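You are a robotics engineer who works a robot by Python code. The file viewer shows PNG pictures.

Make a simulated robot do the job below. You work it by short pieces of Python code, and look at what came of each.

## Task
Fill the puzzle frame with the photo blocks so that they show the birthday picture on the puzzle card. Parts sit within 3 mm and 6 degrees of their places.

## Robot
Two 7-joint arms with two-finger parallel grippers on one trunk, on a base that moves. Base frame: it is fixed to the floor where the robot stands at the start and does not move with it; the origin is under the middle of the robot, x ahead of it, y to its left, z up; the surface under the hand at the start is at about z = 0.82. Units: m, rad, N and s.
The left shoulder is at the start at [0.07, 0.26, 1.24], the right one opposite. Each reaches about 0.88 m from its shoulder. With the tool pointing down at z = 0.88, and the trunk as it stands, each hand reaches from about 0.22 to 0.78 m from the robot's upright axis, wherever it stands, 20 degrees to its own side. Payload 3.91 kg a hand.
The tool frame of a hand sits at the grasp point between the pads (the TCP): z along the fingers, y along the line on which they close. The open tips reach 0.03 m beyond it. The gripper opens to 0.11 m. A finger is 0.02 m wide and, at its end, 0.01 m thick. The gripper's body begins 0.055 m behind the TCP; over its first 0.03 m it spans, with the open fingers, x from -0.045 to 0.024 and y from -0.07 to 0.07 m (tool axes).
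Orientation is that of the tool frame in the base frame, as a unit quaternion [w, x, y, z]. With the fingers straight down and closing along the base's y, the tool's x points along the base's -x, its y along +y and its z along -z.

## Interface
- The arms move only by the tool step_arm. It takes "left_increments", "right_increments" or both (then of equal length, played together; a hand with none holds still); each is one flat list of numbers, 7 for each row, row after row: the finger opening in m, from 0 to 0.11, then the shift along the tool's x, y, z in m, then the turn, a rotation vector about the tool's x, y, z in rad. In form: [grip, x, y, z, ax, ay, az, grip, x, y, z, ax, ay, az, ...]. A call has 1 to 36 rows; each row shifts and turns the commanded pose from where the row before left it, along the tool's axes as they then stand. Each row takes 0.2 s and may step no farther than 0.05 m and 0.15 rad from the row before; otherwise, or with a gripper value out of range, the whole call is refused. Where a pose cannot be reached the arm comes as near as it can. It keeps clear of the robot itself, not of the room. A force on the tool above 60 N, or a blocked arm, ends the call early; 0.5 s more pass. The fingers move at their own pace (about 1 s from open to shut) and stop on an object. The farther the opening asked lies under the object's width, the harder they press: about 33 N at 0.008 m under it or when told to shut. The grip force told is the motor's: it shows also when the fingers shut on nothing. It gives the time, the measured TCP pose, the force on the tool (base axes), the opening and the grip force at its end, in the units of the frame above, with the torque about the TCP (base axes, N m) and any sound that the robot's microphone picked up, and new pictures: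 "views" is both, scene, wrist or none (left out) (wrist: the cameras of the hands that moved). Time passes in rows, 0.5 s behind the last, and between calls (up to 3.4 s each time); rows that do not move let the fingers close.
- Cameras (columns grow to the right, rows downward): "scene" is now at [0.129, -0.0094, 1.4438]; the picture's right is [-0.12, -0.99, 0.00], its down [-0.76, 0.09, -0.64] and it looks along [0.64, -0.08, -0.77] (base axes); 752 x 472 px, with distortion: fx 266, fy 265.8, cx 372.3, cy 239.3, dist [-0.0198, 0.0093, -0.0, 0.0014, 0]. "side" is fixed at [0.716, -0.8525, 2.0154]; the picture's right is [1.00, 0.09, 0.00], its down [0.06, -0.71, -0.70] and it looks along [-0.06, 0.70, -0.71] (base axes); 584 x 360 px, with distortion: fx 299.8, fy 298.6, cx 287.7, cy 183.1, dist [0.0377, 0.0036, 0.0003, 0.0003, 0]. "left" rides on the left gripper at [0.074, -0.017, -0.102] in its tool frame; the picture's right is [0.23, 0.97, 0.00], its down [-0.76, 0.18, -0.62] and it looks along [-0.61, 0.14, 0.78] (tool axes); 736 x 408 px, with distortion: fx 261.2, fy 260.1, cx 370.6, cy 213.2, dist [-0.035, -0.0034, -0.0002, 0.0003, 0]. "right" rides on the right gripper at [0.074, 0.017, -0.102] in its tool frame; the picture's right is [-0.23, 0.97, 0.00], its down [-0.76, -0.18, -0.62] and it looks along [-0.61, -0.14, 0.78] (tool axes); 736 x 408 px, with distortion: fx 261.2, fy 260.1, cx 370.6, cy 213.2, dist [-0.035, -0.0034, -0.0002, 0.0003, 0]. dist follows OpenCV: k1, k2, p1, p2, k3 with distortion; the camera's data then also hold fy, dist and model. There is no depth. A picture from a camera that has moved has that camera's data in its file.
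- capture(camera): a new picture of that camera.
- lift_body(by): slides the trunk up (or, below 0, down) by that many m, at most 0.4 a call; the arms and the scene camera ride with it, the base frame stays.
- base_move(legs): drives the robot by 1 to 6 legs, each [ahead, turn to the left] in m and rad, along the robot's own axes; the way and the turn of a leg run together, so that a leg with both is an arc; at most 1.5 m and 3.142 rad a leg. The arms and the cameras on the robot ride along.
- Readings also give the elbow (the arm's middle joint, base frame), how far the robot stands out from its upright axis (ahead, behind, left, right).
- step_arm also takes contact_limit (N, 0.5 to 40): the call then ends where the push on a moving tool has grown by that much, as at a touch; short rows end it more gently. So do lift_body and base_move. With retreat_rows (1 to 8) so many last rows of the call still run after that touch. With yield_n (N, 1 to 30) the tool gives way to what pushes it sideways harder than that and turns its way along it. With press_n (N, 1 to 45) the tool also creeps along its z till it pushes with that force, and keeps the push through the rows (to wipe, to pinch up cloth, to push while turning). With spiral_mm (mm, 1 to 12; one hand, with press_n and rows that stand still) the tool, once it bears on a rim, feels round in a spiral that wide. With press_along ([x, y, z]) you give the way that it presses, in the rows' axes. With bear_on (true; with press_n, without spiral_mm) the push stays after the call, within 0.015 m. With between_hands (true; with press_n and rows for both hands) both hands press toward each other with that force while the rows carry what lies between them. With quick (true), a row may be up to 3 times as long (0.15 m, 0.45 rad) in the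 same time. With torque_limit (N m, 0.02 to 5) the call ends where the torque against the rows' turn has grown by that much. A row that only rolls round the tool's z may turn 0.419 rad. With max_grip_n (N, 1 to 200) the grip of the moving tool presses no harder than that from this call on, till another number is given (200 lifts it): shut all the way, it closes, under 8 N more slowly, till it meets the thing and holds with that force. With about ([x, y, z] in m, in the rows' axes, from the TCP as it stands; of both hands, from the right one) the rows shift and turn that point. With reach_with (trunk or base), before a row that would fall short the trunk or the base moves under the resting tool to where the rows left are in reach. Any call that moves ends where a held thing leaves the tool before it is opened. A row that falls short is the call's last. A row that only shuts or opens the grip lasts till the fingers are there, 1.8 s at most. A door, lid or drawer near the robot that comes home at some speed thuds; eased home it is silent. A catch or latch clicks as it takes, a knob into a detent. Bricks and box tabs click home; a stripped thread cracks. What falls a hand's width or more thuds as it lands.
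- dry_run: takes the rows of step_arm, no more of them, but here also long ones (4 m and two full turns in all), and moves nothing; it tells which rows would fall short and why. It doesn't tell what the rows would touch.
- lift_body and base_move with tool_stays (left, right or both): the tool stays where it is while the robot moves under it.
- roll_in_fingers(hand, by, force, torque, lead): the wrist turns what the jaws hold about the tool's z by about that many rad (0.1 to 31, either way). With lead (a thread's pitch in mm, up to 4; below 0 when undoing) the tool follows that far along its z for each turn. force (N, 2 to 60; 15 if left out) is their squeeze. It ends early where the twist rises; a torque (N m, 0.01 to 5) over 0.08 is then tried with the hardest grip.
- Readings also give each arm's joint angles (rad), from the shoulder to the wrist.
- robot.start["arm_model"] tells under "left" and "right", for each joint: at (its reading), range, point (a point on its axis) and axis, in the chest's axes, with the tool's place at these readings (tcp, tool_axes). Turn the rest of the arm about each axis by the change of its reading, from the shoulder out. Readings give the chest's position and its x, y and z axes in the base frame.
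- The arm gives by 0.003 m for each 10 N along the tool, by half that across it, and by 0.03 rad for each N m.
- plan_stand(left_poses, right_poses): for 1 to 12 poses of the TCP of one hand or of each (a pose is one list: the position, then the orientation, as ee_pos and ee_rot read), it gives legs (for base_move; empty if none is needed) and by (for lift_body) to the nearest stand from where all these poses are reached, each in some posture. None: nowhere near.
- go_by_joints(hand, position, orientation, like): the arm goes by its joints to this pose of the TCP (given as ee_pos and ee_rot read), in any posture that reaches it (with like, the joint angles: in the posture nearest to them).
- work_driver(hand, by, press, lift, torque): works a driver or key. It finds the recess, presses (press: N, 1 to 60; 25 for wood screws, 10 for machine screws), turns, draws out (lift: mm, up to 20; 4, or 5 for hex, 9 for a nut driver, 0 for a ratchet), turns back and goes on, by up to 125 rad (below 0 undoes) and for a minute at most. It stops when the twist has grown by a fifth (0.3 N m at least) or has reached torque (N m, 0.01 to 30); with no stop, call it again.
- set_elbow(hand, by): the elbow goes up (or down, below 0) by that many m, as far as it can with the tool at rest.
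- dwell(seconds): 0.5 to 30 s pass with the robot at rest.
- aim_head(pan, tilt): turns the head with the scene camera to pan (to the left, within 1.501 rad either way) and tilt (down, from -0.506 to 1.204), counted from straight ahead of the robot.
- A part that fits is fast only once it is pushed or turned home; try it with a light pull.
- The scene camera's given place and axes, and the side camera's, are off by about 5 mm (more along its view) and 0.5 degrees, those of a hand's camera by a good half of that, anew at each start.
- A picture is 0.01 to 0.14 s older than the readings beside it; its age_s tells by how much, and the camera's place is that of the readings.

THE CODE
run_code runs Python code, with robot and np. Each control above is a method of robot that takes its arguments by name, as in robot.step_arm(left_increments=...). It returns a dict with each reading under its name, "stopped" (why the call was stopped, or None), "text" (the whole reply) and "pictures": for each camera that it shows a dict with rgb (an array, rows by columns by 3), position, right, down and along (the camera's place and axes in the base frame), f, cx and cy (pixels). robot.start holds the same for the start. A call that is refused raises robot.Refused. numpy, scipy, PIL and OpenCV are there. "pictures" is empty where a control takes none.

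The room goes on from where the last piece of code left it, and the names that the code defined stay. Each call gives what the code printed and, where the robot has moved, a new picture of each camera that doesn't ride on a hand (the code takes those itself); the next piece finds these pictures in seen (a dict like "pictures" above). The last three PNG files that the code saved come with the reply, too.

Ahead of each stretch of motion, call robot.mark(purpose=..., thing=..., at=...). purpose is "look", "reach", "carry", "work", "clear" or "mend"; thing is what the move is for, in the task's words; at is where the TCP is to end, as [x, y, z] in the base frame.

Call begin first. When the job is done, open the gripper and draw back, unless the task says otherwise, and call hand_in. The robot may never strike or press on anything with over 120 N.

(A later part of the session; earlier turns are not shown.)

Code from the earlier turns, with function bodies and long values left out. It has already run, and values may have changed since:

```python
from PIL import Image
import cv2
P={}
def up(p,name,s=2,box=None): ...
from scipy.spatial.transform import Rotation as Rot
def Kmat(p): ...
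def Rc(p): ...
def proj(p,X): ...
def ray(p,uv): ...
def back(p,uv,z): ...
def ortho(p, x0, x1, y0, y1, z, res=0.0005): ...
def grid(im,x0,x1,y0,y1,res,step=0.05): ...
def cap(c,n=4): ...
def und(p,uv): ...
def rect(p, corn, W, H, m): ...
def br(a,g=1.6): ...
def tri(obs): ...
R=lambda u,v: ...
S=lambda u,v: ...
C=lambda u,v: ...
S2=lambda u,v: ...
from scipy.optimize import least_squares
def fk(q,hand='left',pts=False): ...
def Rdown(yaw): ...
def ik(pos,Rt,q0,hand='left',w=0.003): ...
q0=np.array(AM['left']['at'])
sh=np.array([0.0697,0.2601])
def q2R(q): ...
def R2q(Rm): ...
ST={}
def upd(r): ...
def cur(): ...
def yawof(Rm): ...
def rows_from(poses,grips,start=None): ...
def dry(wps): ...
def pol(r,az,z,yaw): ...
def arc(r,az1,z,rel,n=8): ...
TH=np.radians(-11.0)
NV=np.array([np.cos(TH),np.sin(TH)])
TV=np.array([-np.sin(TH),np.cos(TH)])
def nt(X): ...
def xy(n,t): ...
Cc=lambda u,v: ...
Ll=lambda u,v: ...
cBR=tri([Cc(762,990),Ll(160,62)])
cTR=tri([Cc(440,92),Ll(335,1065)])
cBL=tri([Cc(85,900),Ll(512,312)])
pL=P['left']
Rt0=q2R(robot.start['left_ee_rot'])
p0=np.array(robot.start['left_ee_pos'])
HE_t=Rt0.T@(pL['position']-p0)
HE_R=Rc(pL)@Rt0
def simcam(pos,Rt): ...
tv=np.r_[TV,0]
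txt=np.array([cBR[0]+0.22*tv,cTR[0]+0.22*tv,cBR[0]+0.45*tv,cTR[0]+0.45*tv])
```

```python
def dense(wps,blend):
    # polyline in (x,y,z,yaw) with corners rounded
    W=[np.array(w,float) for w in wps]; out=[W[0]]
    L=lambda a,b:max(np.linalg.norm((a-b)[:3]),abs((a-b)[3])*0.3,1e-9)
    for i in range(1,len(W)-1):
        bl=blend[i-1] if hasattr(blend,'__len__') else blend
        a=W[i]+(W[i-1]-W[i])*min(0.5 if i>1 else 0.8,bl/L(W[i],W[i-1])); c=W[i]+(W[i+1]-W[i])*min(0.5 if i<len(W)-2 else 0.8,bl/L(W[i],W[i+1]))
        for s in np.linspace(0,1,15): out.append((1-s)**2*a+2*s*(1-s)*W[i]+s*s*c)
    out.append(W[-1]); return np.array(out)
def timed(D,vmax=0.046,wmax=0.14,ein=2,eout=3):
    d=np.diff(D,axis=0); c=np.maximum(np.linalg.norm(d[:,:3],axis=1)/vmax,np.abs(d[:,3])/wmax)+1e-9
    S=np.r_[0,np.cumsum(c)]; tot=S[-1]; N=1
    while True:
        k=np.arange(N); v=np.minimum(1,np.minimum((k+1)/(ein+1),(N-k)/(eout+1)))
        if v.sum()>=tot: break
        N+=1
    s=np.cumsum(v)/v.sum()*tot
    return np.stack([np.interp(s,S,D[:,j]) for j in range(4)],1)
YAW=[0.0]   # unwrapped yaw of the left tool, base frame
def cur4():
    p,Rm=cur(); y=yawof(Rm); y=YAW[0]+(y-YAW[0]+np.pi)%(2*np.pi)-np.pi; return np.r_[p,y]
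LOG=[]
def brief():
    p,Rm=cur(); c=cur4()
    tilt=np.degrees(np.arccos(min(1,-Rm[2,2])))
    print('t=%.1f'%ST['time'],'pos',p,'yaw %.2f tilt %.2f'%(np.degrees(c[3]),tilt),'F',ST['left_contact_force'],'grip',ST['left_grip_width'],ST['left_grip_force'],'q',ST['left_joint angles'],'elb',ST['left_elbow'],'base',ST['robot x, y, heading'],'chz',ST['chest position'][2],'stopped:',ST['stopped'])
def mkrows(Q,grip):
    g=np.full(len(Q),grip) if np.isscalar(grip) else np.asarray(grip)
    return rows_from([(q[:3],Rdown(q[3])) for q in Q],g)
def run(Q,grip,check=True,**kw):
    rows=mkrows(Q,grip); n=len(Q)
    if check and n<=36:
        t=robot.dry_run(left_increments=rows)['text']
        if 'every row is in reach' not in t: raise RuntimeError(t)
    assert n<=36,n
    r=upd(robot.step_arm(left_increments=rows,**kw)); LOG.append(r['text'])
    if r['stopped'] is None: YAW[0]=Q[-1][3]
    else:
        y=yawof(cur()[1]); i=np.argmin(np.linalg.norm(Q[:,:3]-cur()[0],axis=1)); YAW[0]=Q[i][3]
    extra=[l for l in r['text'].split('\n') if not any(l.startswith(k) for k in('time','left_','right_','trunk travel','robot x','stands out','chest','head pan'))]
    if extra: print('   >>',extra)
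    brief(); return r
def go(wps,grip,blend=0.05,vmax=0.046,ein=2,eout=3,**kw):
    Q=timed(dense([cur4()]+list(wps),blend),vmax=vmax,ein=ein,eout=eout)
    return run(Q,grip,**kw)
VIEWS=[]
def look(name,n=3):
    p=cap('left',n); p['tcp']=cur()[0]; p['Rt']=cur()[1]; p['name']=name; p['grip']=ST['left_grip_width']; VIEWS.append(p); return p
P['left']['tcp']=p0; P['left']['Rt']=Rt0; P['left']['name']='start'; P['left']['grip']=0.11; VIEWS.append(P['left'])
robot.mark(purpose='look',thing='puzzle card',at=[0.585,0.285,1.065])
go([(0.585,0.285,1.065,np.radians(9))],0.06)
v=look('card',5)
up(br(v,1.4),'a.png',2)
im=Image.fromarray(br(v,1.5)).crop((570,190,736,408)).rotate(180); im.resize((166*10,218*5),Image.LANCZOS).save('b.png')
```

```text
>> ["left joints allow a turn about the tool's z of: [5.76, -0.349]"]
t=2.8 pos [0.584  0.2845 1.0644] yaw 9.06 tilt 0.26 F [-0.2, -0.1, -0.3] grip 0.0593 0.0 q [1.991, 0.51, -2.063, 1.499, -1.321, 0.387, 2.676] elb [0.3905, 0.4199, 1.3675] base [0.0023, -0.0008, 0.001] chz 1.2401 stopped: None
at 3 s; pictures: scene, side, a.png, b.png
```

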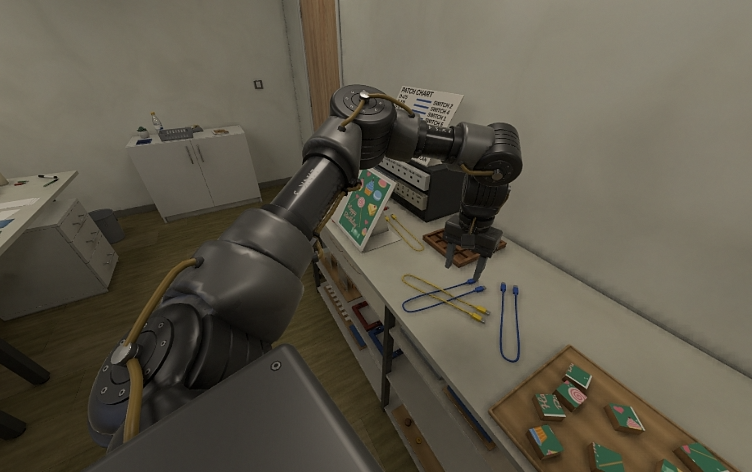

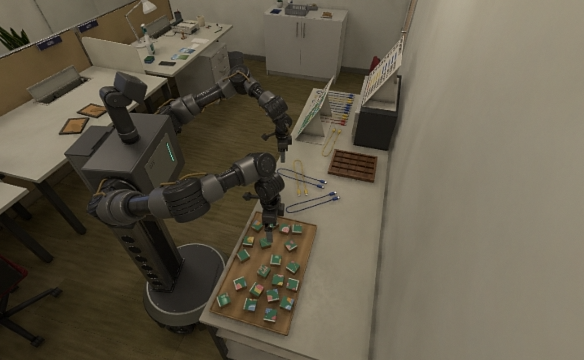

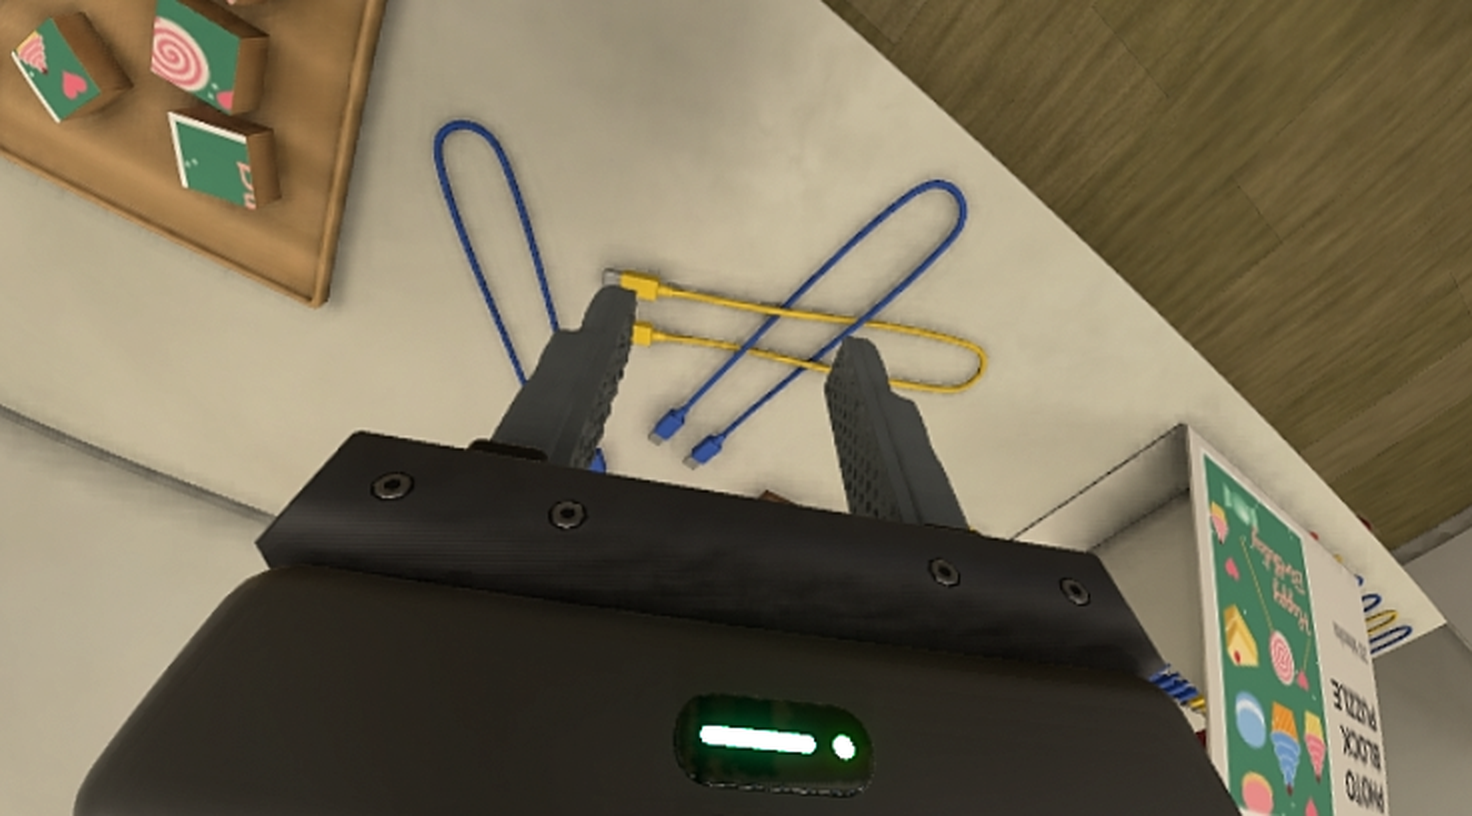

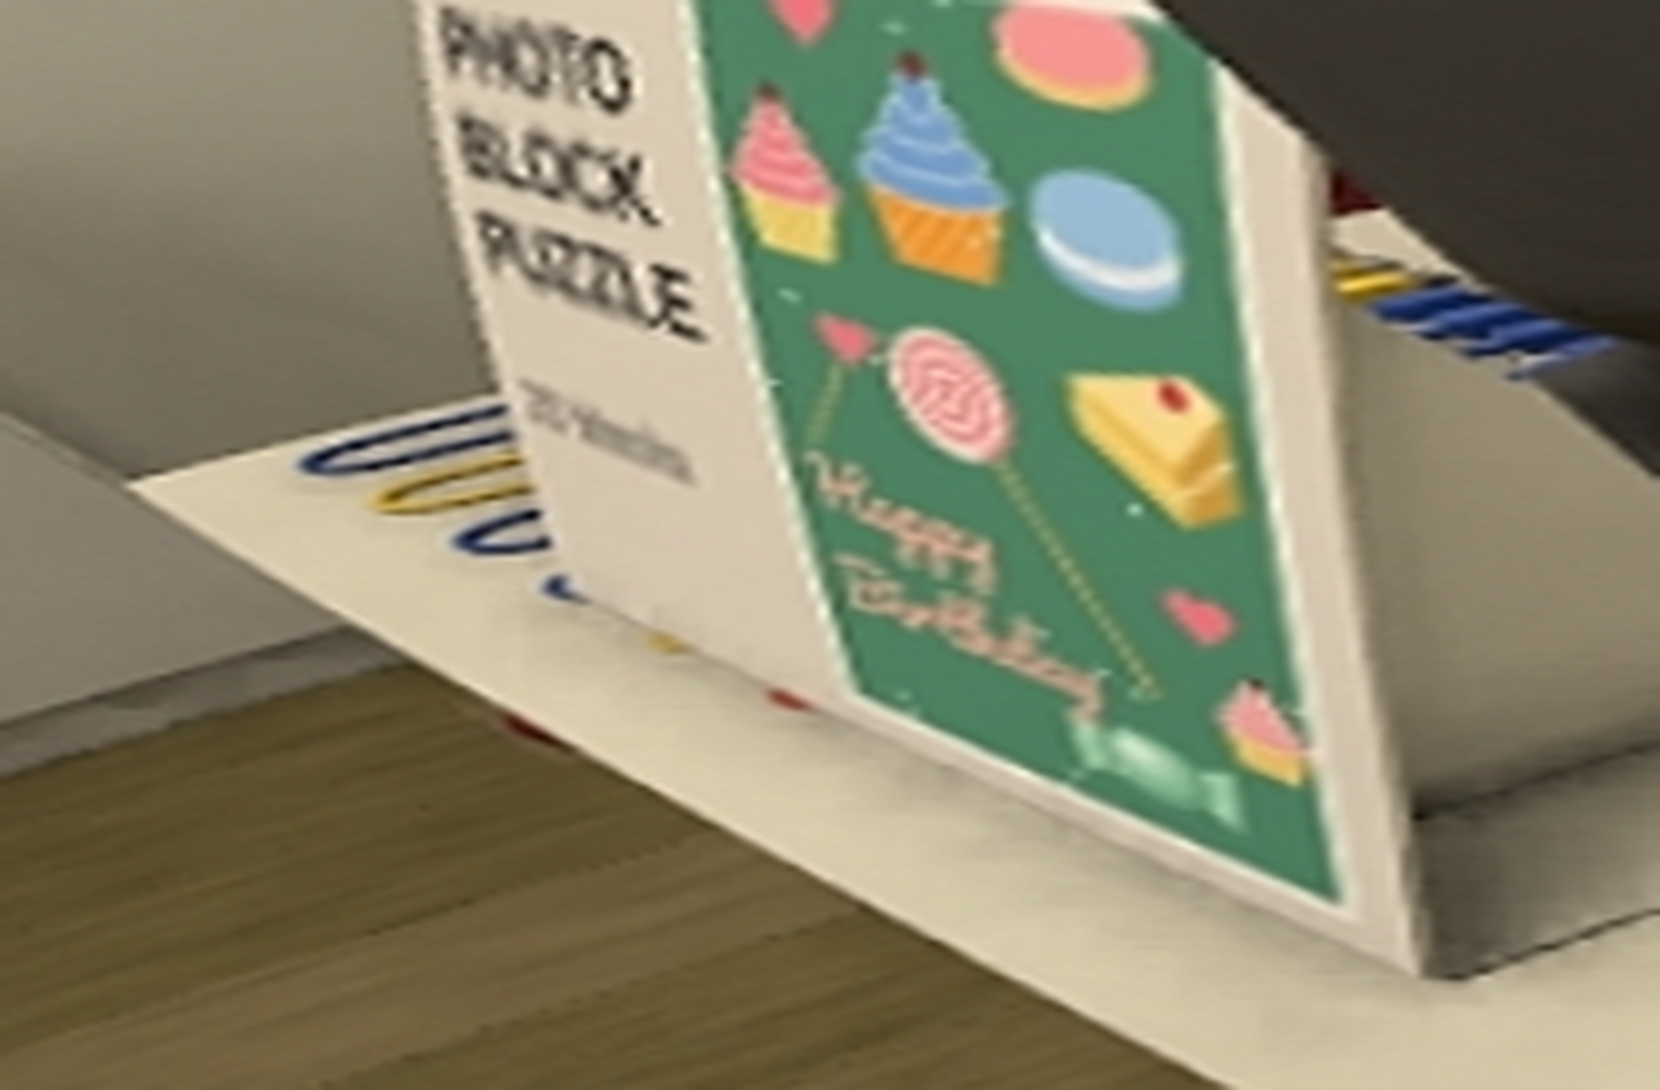

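```python
raw={'40':(272,250,91),'33':(500,308,39),'20':(762,262,149),'00':(962,250,-9),'12':(1155,290,-14),'21':(277,383,-12),'43':(703,448,-2),'22':(923,402,-3),'02':(1092,438,-71),'01':(1283,435,-93),'30':(222,548,137),'32':(490,597,-68),'31':(842,562,-23),'10':(1047,603,66),'13':(1203,640,-92),'11':(268,727,149),'23':(488,790,-1),'41':(678,815,-141.5),'03':(1000,782,-150.5),'42':(1178,908,32)}
BL={k:np.array([0.78-0.0004*v[1],0.10-0.0004*v[0],np.radians(v[2])]) for k,v in raw.items()}
def drive(legs,**kw):
    h0=ST['robot x, y, heading'][2]
    r=upd(robot.base_move(legs=legs,**kw)); LOG.append(r['text'])
    dh=(ST['robot x, y, heading'][2]-h0+np.pi)%(2*np.pi)-np.pi; YAW[0]+=dh
    extra=[l for l in r['text'].split('\n') if not any(l.startswith(k) for k in('time','left_','right_','trunk travel','robot x','stands out','chest','head pan'))]
    if extra: print('   >>',extra)
    b=ST['robot x, y, heading']; print('base n,t',nt(np.array(b[:2])),'heading rel n %.2f'%np.degrees(b[2]-TH),'out',ST['stands out'])
    brief(); return r
robot.mark(purpose='reach',thing='photo block (row 1, column 1)',at=[0.682,-0.288,0.87])
r=drive([[0.0,float(np.radians(-52))]])
v=look('tray0',4); P['scene3']=cap('scene',4)
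up(br(v,1.3),'a.png',2)
```

```text
base n,t [-0.0012  0.0026] heading rel n -41.54 out [0.651, 0.284, 0.504, 0.427]
t=5.7 pos [ 0.5825 -0.2915  1.0651] yaw -43.54 tilt 0.23 F [-0.6, -0.5, 0.2] grip 0.0593 0.0 q [1.99, 0.51, -2.061, 1.497, -1.325, 0.386, 2.672] elb [0.5685, -0.0513, 1.3666] base [-0.0007, 0.0028, -0.917] chz 1.2414 stopped: None
at 6 s; pictures: scene, side, a.png
```

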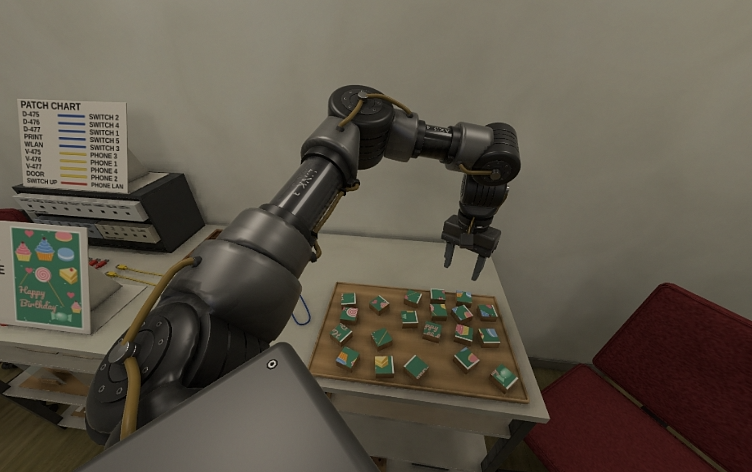

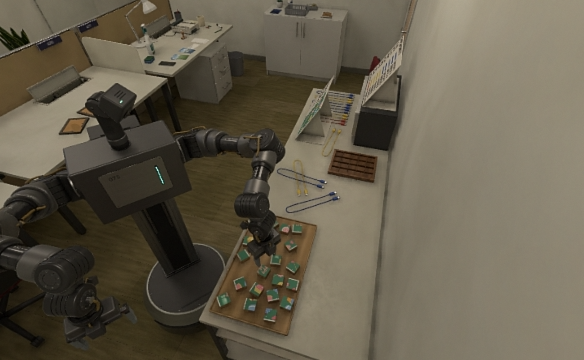

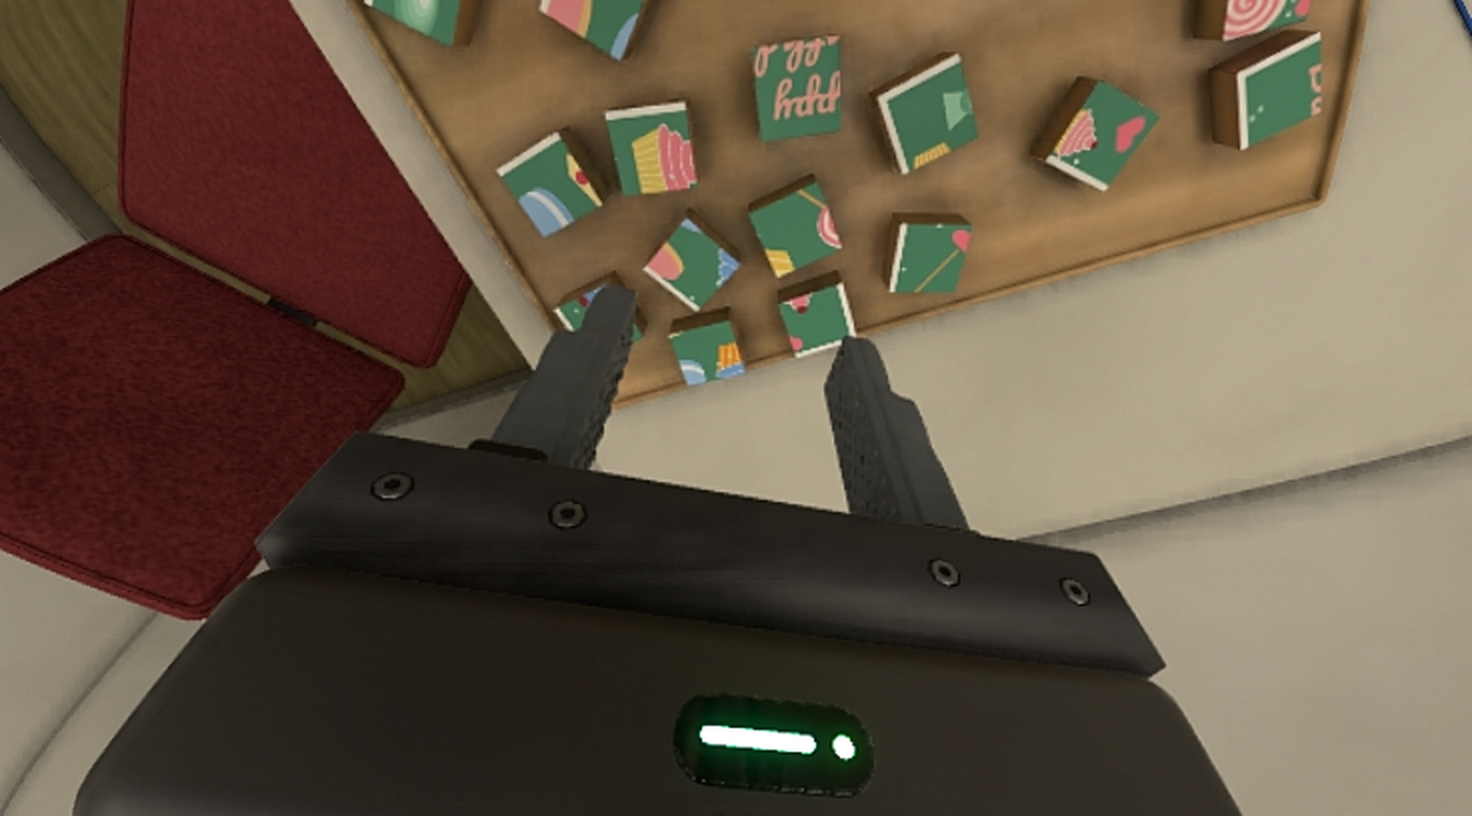

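```python
go([(0.675,-0.288,0.97,np.radians(-12)),(0.682,-0.288,0.92,np.radians(-9))],0.062)
v=look('hov00',4)
up(br(v,1.3),'a.png',2)
print(ST['left_ee_rot'],v['position']-v['tcp'],v['Rt'].T@(v['position']-v['tcp']),Rc(v)@v['Rt'])
for w in VIEWS: print(w['name'],w['Rt'].T@(w['position']-w['tcp']),Rot.from_matrix((Rc(w)@w['Rt']).T@HE_R).as_rotvec())
```

```text
>> ["left joints allow a turn about the tool's z of: [6.109, -0.175]"]
t=7.8 pos [ 0.6814 -0.2874  0.9187] yaw -8.95 tilt 0.32 F [0.0, -0.3, -0.9] grip 0.0626 0.1 q [1.658, 0.485, -2.096, 1.009, -1.192, 0.314, 2.894] elb [0.5841, -0.0792, 1.2536] base [-0.0007, 0.0028, -0.917] chz 1.2396 stopped: None
[0.002, 0.078, 0.997, 0.002] [-0.076  -0.0046  0.1037] [ 0.074  -0.0159 -0.104 ] [[ 0.2259  0.9742  0.0009]
 [-0.7618  0.1772 -0.6231]
 [-0.6071  0.1401  0.7822]]
start [ 0.0739 -0.0177 -0.102 ] [0. 0. 0.]
card [ 0.0734 -0.0172 -0.1022] [ 0.0023 -0.0002 -0.0009]
tray0 [ 0.0725 -0.0172 -0.1006] [-0.001  -0.0014 -0.0003]
hov00 [ 0.074  -0.0159 -0.104 ] [ 0.0015 -0.0001  0.0015]
at 8 s; pictures: scene, side, a.png
```

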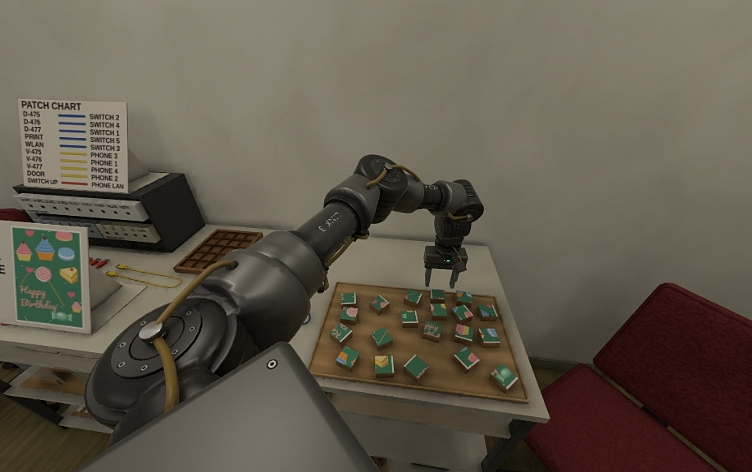

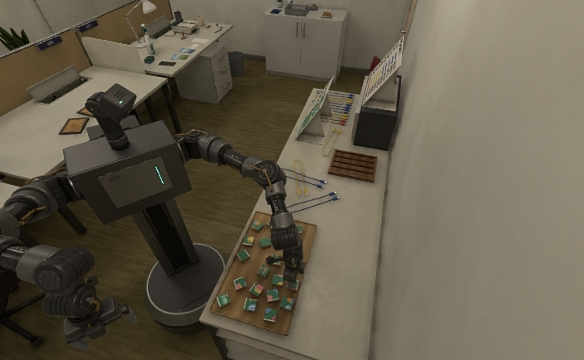

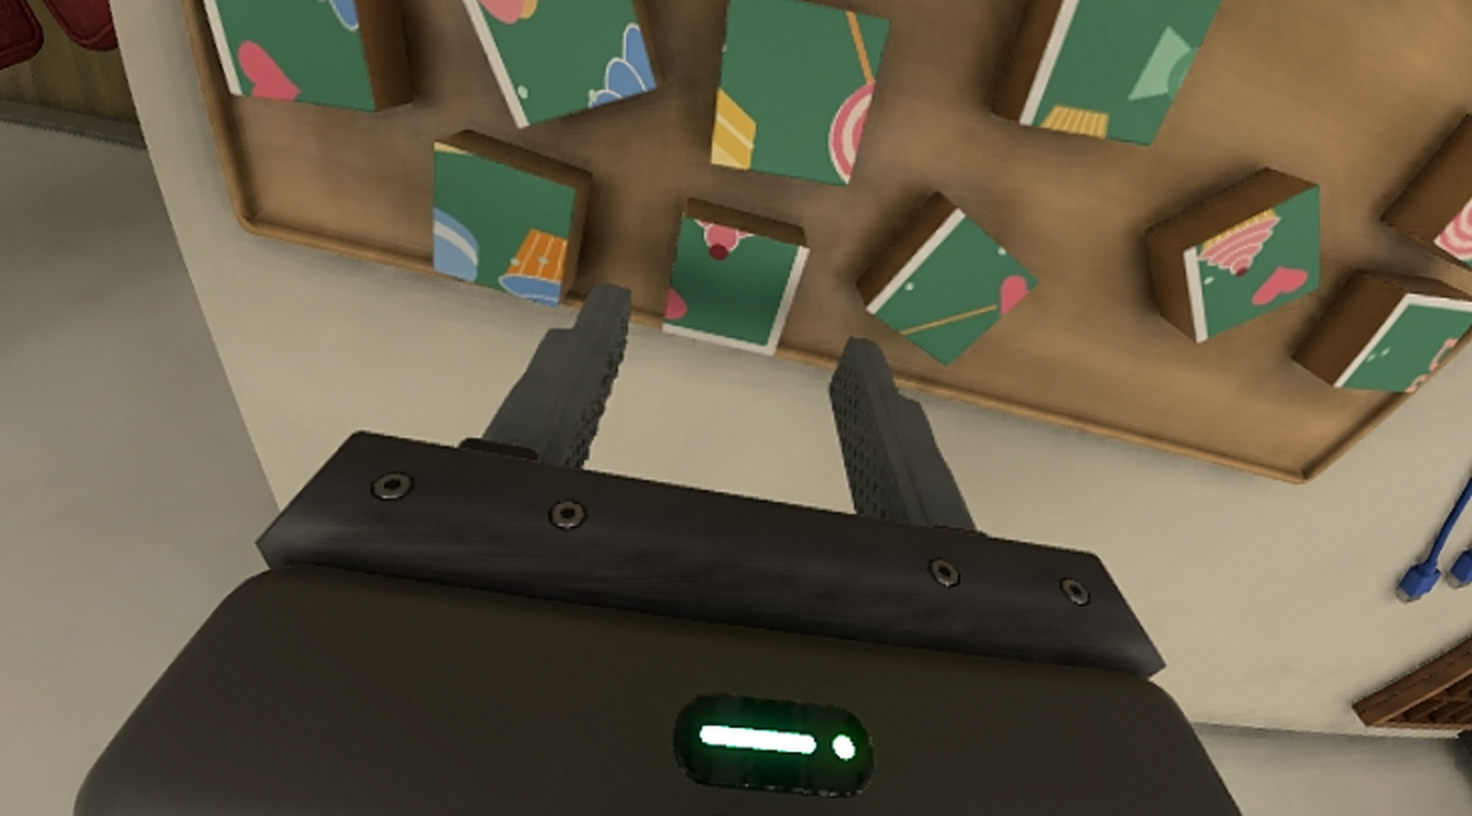

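```python
r=upd(robot.dwell(seconds=0.5)); brief(); print(ST['left_ee_rot'])
v2=robot.capture(camera='left')['pictures']['left']
print(v['position'],v2['position'],cur()[1].T@(v2['position']-cur()[0]))
print(v['right'],v2['right'])
d=v2['rgb'].astype(np.float32).mean(2); e=v['rgb'].astype(np.float32).mean(2)
print(cv2.phaseCorrelate(d[:140,100:700],e[:140,100:700]))
```

```text
t=8.3 pos [ 0.6817 -0.2872  0.9191] yaw -9.06 tilt 0.11 F [0.2, 0.6, 1.0] grip 0.0626 0.2 q [1.658, 0.489, -2.094, 1.014, -1.19, 0.314, 2.896] elb [0.5825, -0.079, 1.2556] base [-0.0007, 0.0028, -0.917] chz 1.2396 stopped: None
[0.0, 0.079, 0.997, -0.001]
[ 0.6054 -0.292   1.0224] [ 0.6057 -0.2929  1.0212] [ 0.0741 -0.0178 -0.1021]
[-0.0716  0.9974  0.0025] [-0.0735  0.9973 -0.0007]
((-0.4406544178653462, 0.47193090388712733), 0.9930376721311499)
at 8 s; pictures: scene, side
```

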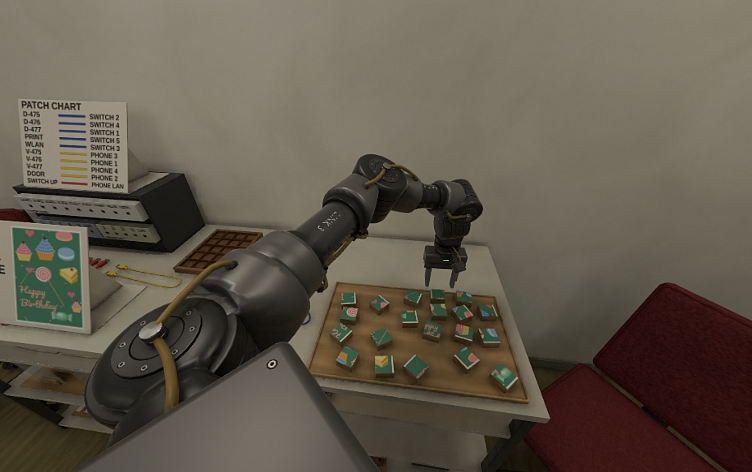

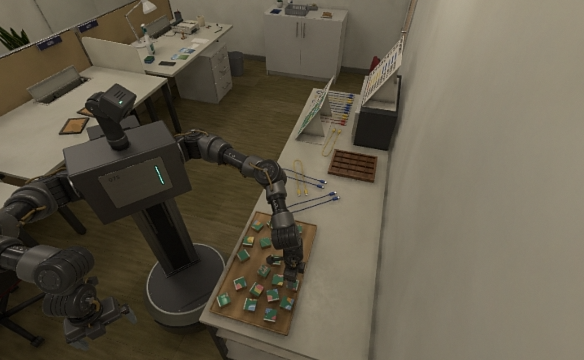

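```python
v=look('hov00b',6)
def toolcam(t=None,Rm=None):
    p=dict(pL); p['position']=HE_t if t is None else t; p['right'],p['down'],p['along']=HE_R if Rm is None else Rm; return p
def overlay(v,box,s,segs,cam,g=1.5,col=(255,0,0)):
    im=np.array(Image.fromarray(br(v,g)).crop(box).resize(((box[2]-box[0])*s,(box[3]-box[1])*s),Image.BICUBIC))
    for a,b in segs:
        X=np.linspace(a,b,8); uv=(proj(cam,X)-box[:2]+0.5)*s-0.5
        if (np.abs(uv)>5000).any(): continue
        cv2.polylines(im,[np.round(uv*16).astype(np.int32)],False,col,1,cv2.LINE_AA,4)
    return im
def fsegs(w):
    S=[]
    for sg in(-1,1):
        y=sg*w/2; y2=sg*(w/2+0.01)
        S+=[((-0.01,y,0.03),(0.01,y,0.03)),((0.01,y,0.03),(0.01,y,-0.03)),((-0.01,y,0.03),(-0.01,y,-0.03)),((0.01,y,0.03),(0.01,y2,0.03)),((0.01,y2,0.03),(0.01,y2,0.02))]
    return np.array(S)
Image.fromarray(overlay(v,(250,125,500,270),7,fsegs(0.0626),toolcam(),2.2)).save('a.png')
Image.fromarray(overlay(P['left'],(190,120,540,280),5,fsegs(0.11),toolcam(),2.2)).save('b.png')
up(br(P['scene'],2),'c.png',12,(395,85,495,175))
```

```text
at 8 s; pictures: a.png, b.png, c.png
```

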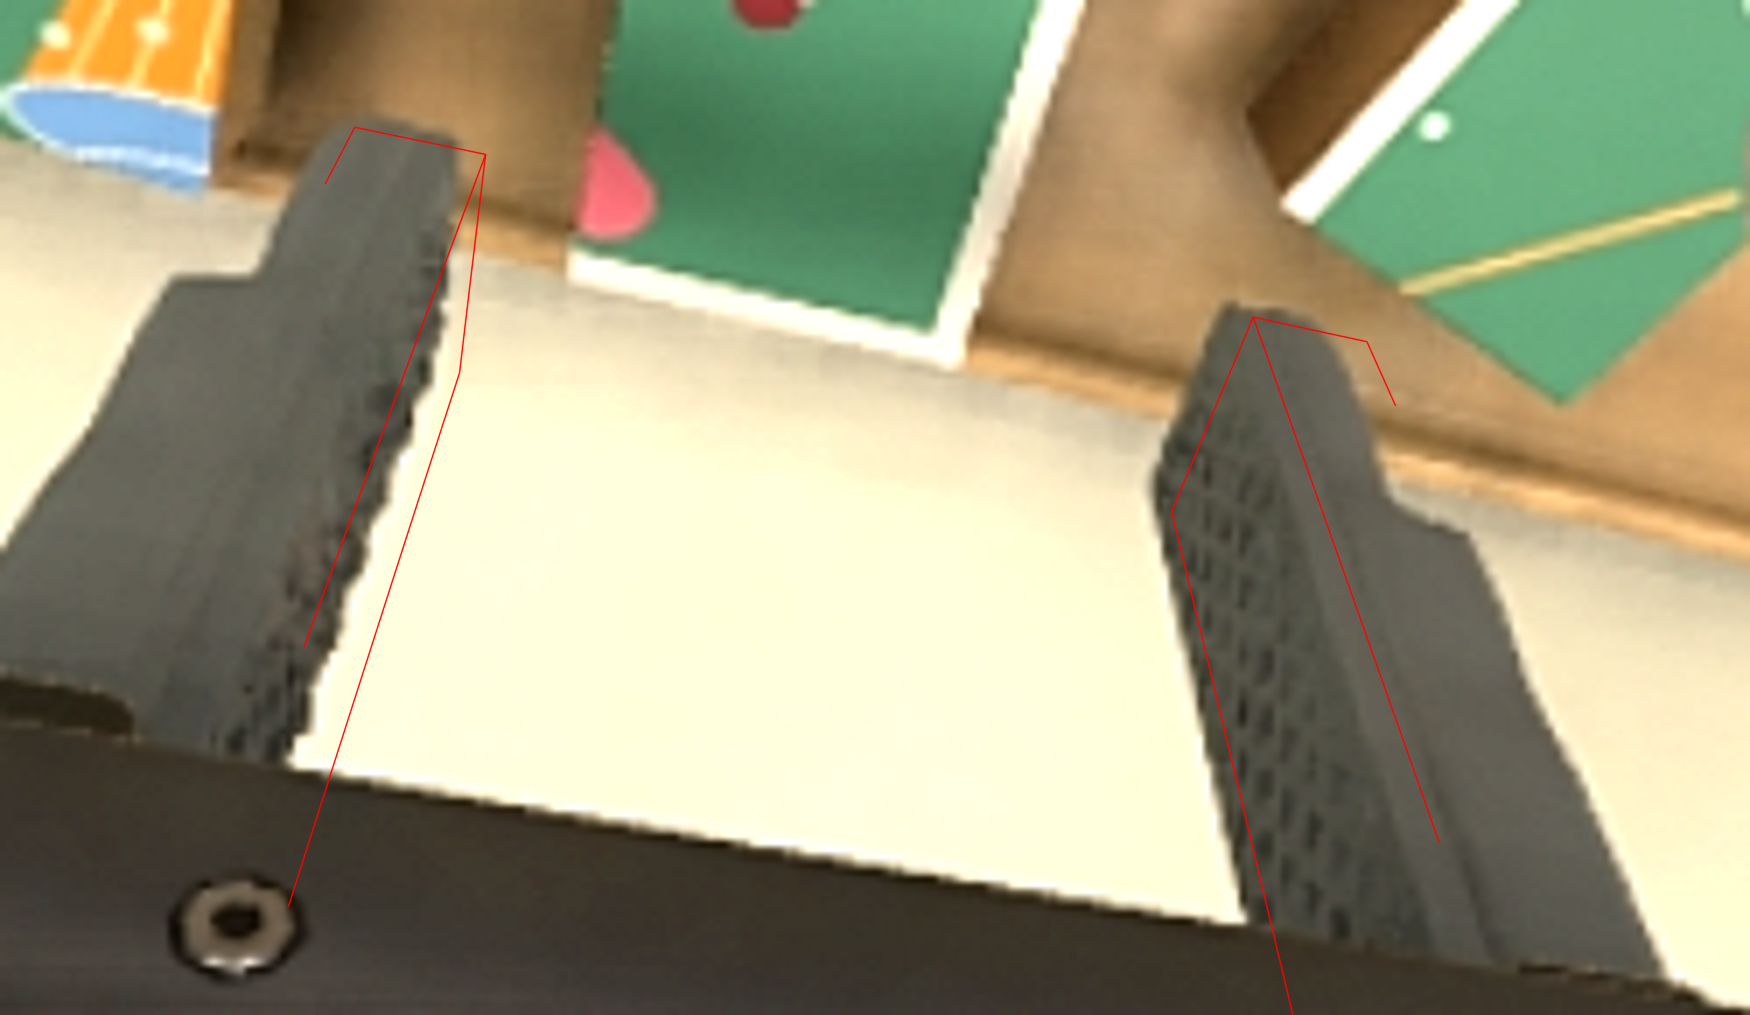

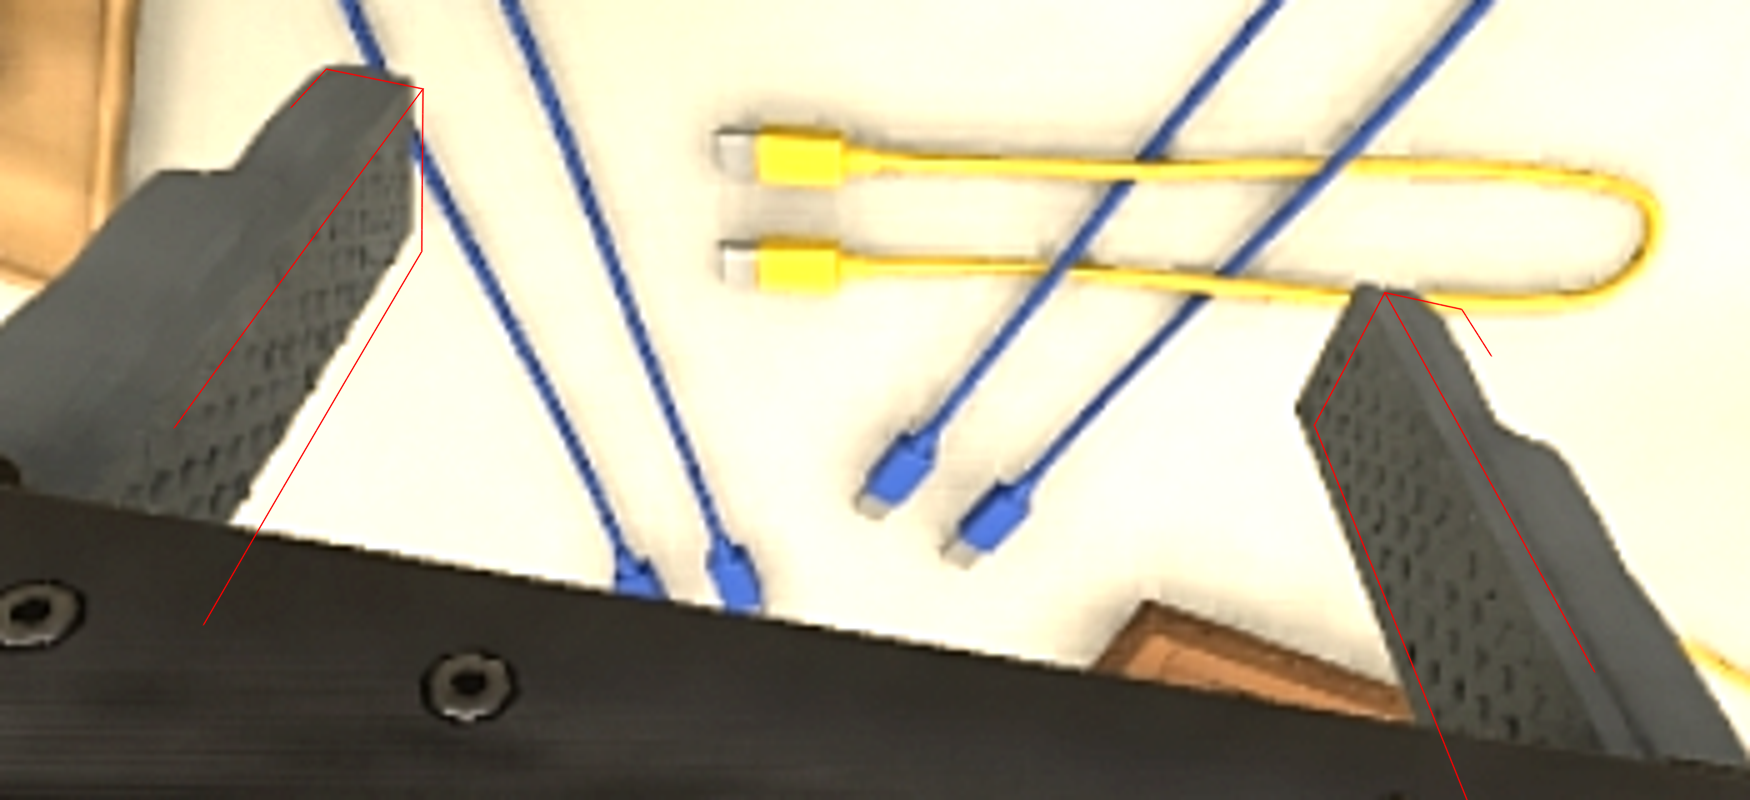

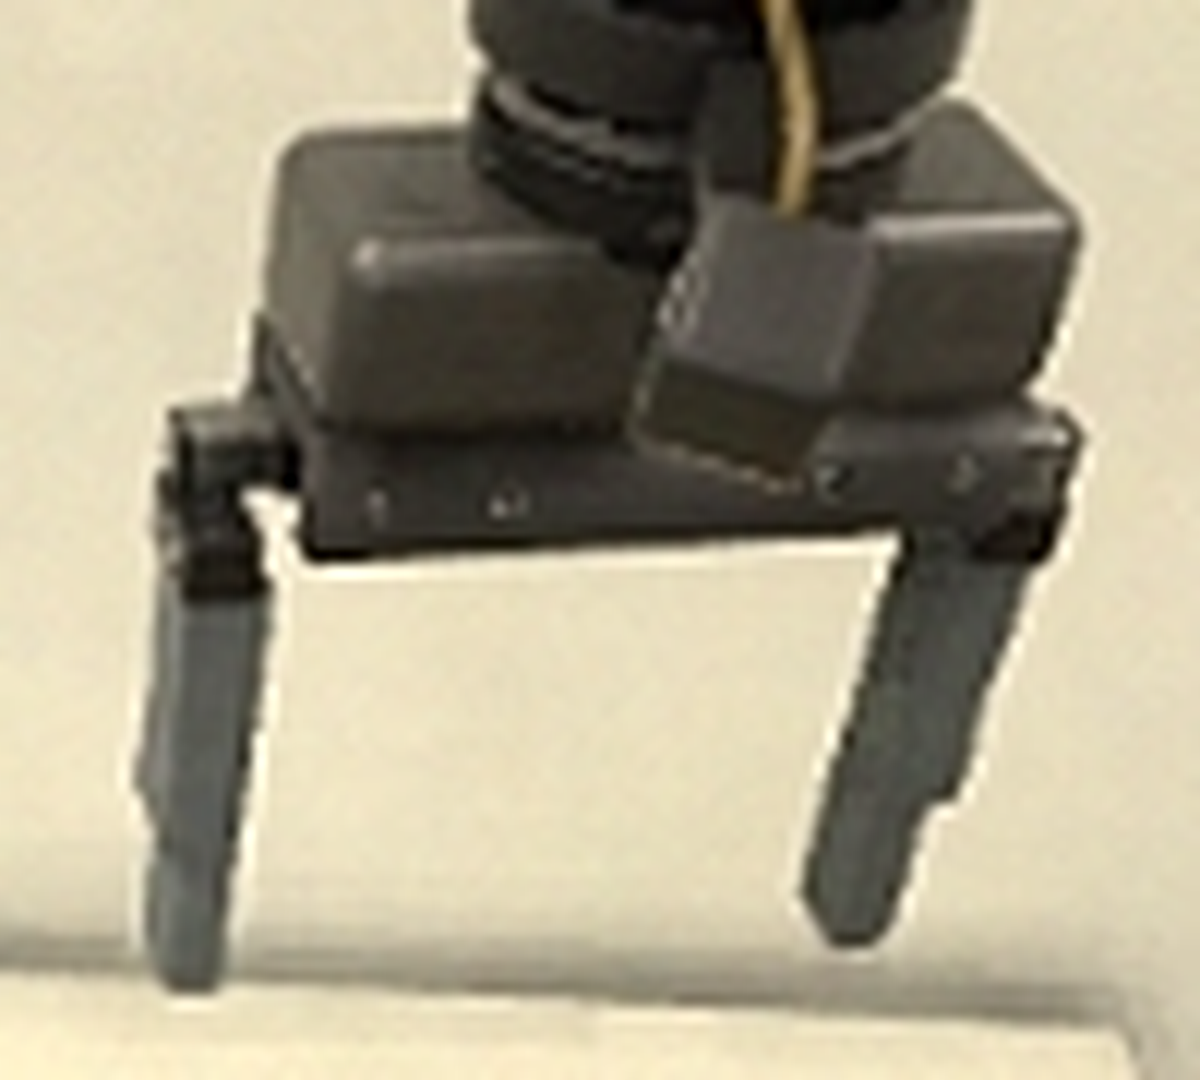

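```python
from scipy.ndimage import map_coordinates
def samp(img,uv):
    f=img.astype(np.float32); sh_=uv.shape[:-1]; u=uv.reshape(-1,2).astype(np.float32)
    return np.stack([map_coordinates(f[...,c],[u[:,1],u[:,0]],order=1,mode='nearest') for c in range(3)],-1).reshape(sh_+(3,))
def gripmask(w,dil=7,held=False):
    m=np.zeros((408,736),np.uint8)
    cv2.fillPoly(m,[np.array([(30,408),(120,285),(127,268),(178,215),(547,274),(585,335),(625,408)],np.int32)],1)
    tc=toolcam()
    for sg in(-1,1):
        pts=[(x,sg*(w/2+y)-0.0015,z) for x in(-0.011,0.012) for y,z in((0,0.031),(0.010,0.031),(0.018,0.01),(0.02,-0.06),(0,-0.06))]
        cv2.fillConvexPoly(m,cv2.convexHull(proj(tc,np.array(pts)).astype(np.int32)),1)
    return cv2.dilate(m,np.ones((dil,dil),np.uint8))>0
def brownish(c):
    r=c[...,0]+1; g=c[...,1]/r; b=c[...,2]/r
    d=np.maximum(np.maximum(0.52-g,g-0.84),0)+np.maximum(b-0.62,0)+np.maximum(r-175,0)/150+np.maximum(b-g+0.08,0)
    return np.exp(-(d/0.07)**2)
def sqpts(b,a,z,n=9,lim=0.8):
    s=np.linspace(-lim,lim,n)*a/2; L=[];N=[]
    for k in range(4):
        d=np.array([np.cos(k*np.pi/2),np.sin(k*np.pi/2)]); t=np.array([-d[1],d[0]])
        L.append(d*a/2+s[:,None]*t); N.append(np.tile(t,(n,1)))
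    return np.vstack(L)/a,np.vstack(N)   # local coords in units of a, local tangents
def place_pts(b,L,z):
    c,s=np.cos(b[2]),np.sin(b[2]); return np.c_[b[0]+c*L[:,0]-s*L[:,1],b[1]+s*L[:,0]+c*L[:,1],np.full(len(L),z)]
def edge_find(img,uv,nrm,Rs,score,mask=None,h=1.5):
    s=np.arange(-Rs-2.5,Rs+2.51,0.25); G=uv[:,None]+s[None,:,None]*nrm[:,None]
    H,W=img.shape[:2]
    ok=(G[...,0]>1).all(1)&(G[...,0]<W-2).all(1)&(G[...,1]>1).all(1)&(G[...,1]<H-2).all(1)
    if mask is not None:
        ok&=~mask[np.clip(uv[:,1],0,H-1).astype(int),np.clip(uv[:,0],0,W-1).astype(int)]
    c=samp(img,G); k=int(round(h*4))
    ci=c[:,:-2*k]; co=c[:,2*k:]; sm=s[k:-k]
    sc=score(ci,co)*(np.abs(sm)<=Rs)*np.exp(-0.5*(sm/(1.2*Rs))**2)
    j=sc.argmax(1); off=np.zeros(len(uv)); q=sc.max(1)
    for i in range(len(uv)):
        if not ok[i]: continue
        jj=j[i]
        for it in range(2):
            a=ci[i,jj]; b=co[i,jj]; w=np.array([0.3,0.59,0.11])
            d=b-a; dl=d@w; dc=d-dl
            e=dl*w+0.06*dc     # mostly brightness, a little colour
            den=d@e
            if abs(den)<1e-3: ok[i]=False;break
            f=np.clip(((c[i,jj:jj+2*k+1]-a)@e)/den,-0.2,1.2)
            o=sm[jj]+h-0.25*(f.sum()-0.5)
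            jj=int(np.clip(round((o-sm[0])*4),0,len(sm)-1))
        off[i]=o
    return uv+off[:,None]*nrm,ok,q
def sc_top(ci,co): return np.linalg.norm(ci-co,axis=-1)*(1-brownish(ci))*(0.12+brownish(co))
def block_edges(cam,img,b,a,z,Rs,mask=None,n=11):
    L,T=sqpts(b,a,z,n)
    X=place_pts(b,L*a,z); uv=proj(cam,X); t=proj(cam,place_pts(b,L*a+1e-4*T,z))-uv; t/=np.linalg.norm(t,axis=1,keepdims=True)+1e-12
    nr=np.c_[t[:,1],-t[:,0]]; cen=proj(cam,np.array([b[0],b[1],z])); nr*=np.sign(((uv-cen)*nr).sum(1))[:,None]
    e,ok,q=edge_find(img,uv,nr,Rs,sc_top,mask); ok&=q>14
    return L[ok],e[ok],nr[ok]
def camd(p,d):
    # camera moved by d[:3] (world) and turned by d[3:] (world)
    c=dict(p); c['position']=p['position']+d[:3]; c['right'],c['down'],c['along']=Rc(p)@Rot.from_rotvec(d[3:]).as_matrix().T; return c
HE_t=np.array([0.0740,-0.0175,-0.1020])
def tool_of(v):
    Rt=Rc(v).T@HE_R; return v['position']-Rt@HE_t,Rt
def hecam(he,pos=np.zeros(3),Rt=np.eye(3)):
    c=dict(pL); c['position']=pos+Rt@(HE_t+he[:3]); c['right'],c['down'],c['along']=HE_R@Rot.from_rotvec(he[3:]).as_matrix().T@Rt.T; return c
def wcam(v,he,d=np.zeros(6)):
    pos,Rt=tool_of(v); c=hecam(he,pos+d[:3],Rot.from_rotvec(d[3:]).as_matrix()@Rt); c['rgb']=v['rgb']; return c
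FP=[(np.array([0.01,-0.0313,0.03]),np.array([456,138])/7+[250,125]-.43),(np.array([0.01,0.0313,0.03]),np.array([1228,302])/7+[250,125]-.43),(np.array([-0.01,0.0313,0.03]),np.array([1150,483])/7+[250,125]-.43),
    (np.array([0.01,-0.055,0.03]),np.array([412,78])/5+[190,120]-.4),(np.array([-0.01,-0.055,0.03]),np.array([414,230])/5+[190,120]-.4),(np.array([0.01,0.055,0.03]),np.array([1357,283])/5+[190,120]-.4),(np.array([-0.01,0.055,0.03]),np.array([1295,407])/5+[190,120]-.4)]
def f(h): return np.r_[np.concatenate([proj(hecam(h),X)-u for X,u in FP])/0.7,h[:3]/0.003,h[3:]/0.005]
he=least_squares(f,np.zeros(6),x_scale=0.001).x; print(he,f(he))
A_=0.044; ZT=0.848
ims=[]
for v_ in [VIEWS[2],VIEWS[4]]:
    cam=wcam(v_,he); segs=[]
    for k,b in BL.items():
        X=place_pts(b,np.array([[1,1],[1,-1],[-1,-1],[-1,1]])*A_/2,ZT); segs+=[(X[i],X[(i+1)%4]) for i in range(4)]
    ims.append(overlay(v_,(60,0,736,210),2,segs,cam,1.3))
Image.fromarray(np.vstack(ims)).save('a.png')
```

```text
[ 0.0005  0.0018 -0.0027  0.0006 -0.0028 -0.0008] [ 1.9655 -0.586  -0.9625 -0.9798 -1.0866  1.4634 -0.0196 -0.7797 -0.7166  1.7666  1.2333 -1.3905 -0.5446  0.8348  0.158   0.6001 -0.9123  0.13
 -0.5641 -0.1613]
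at 8 s; pictures: a.png
```

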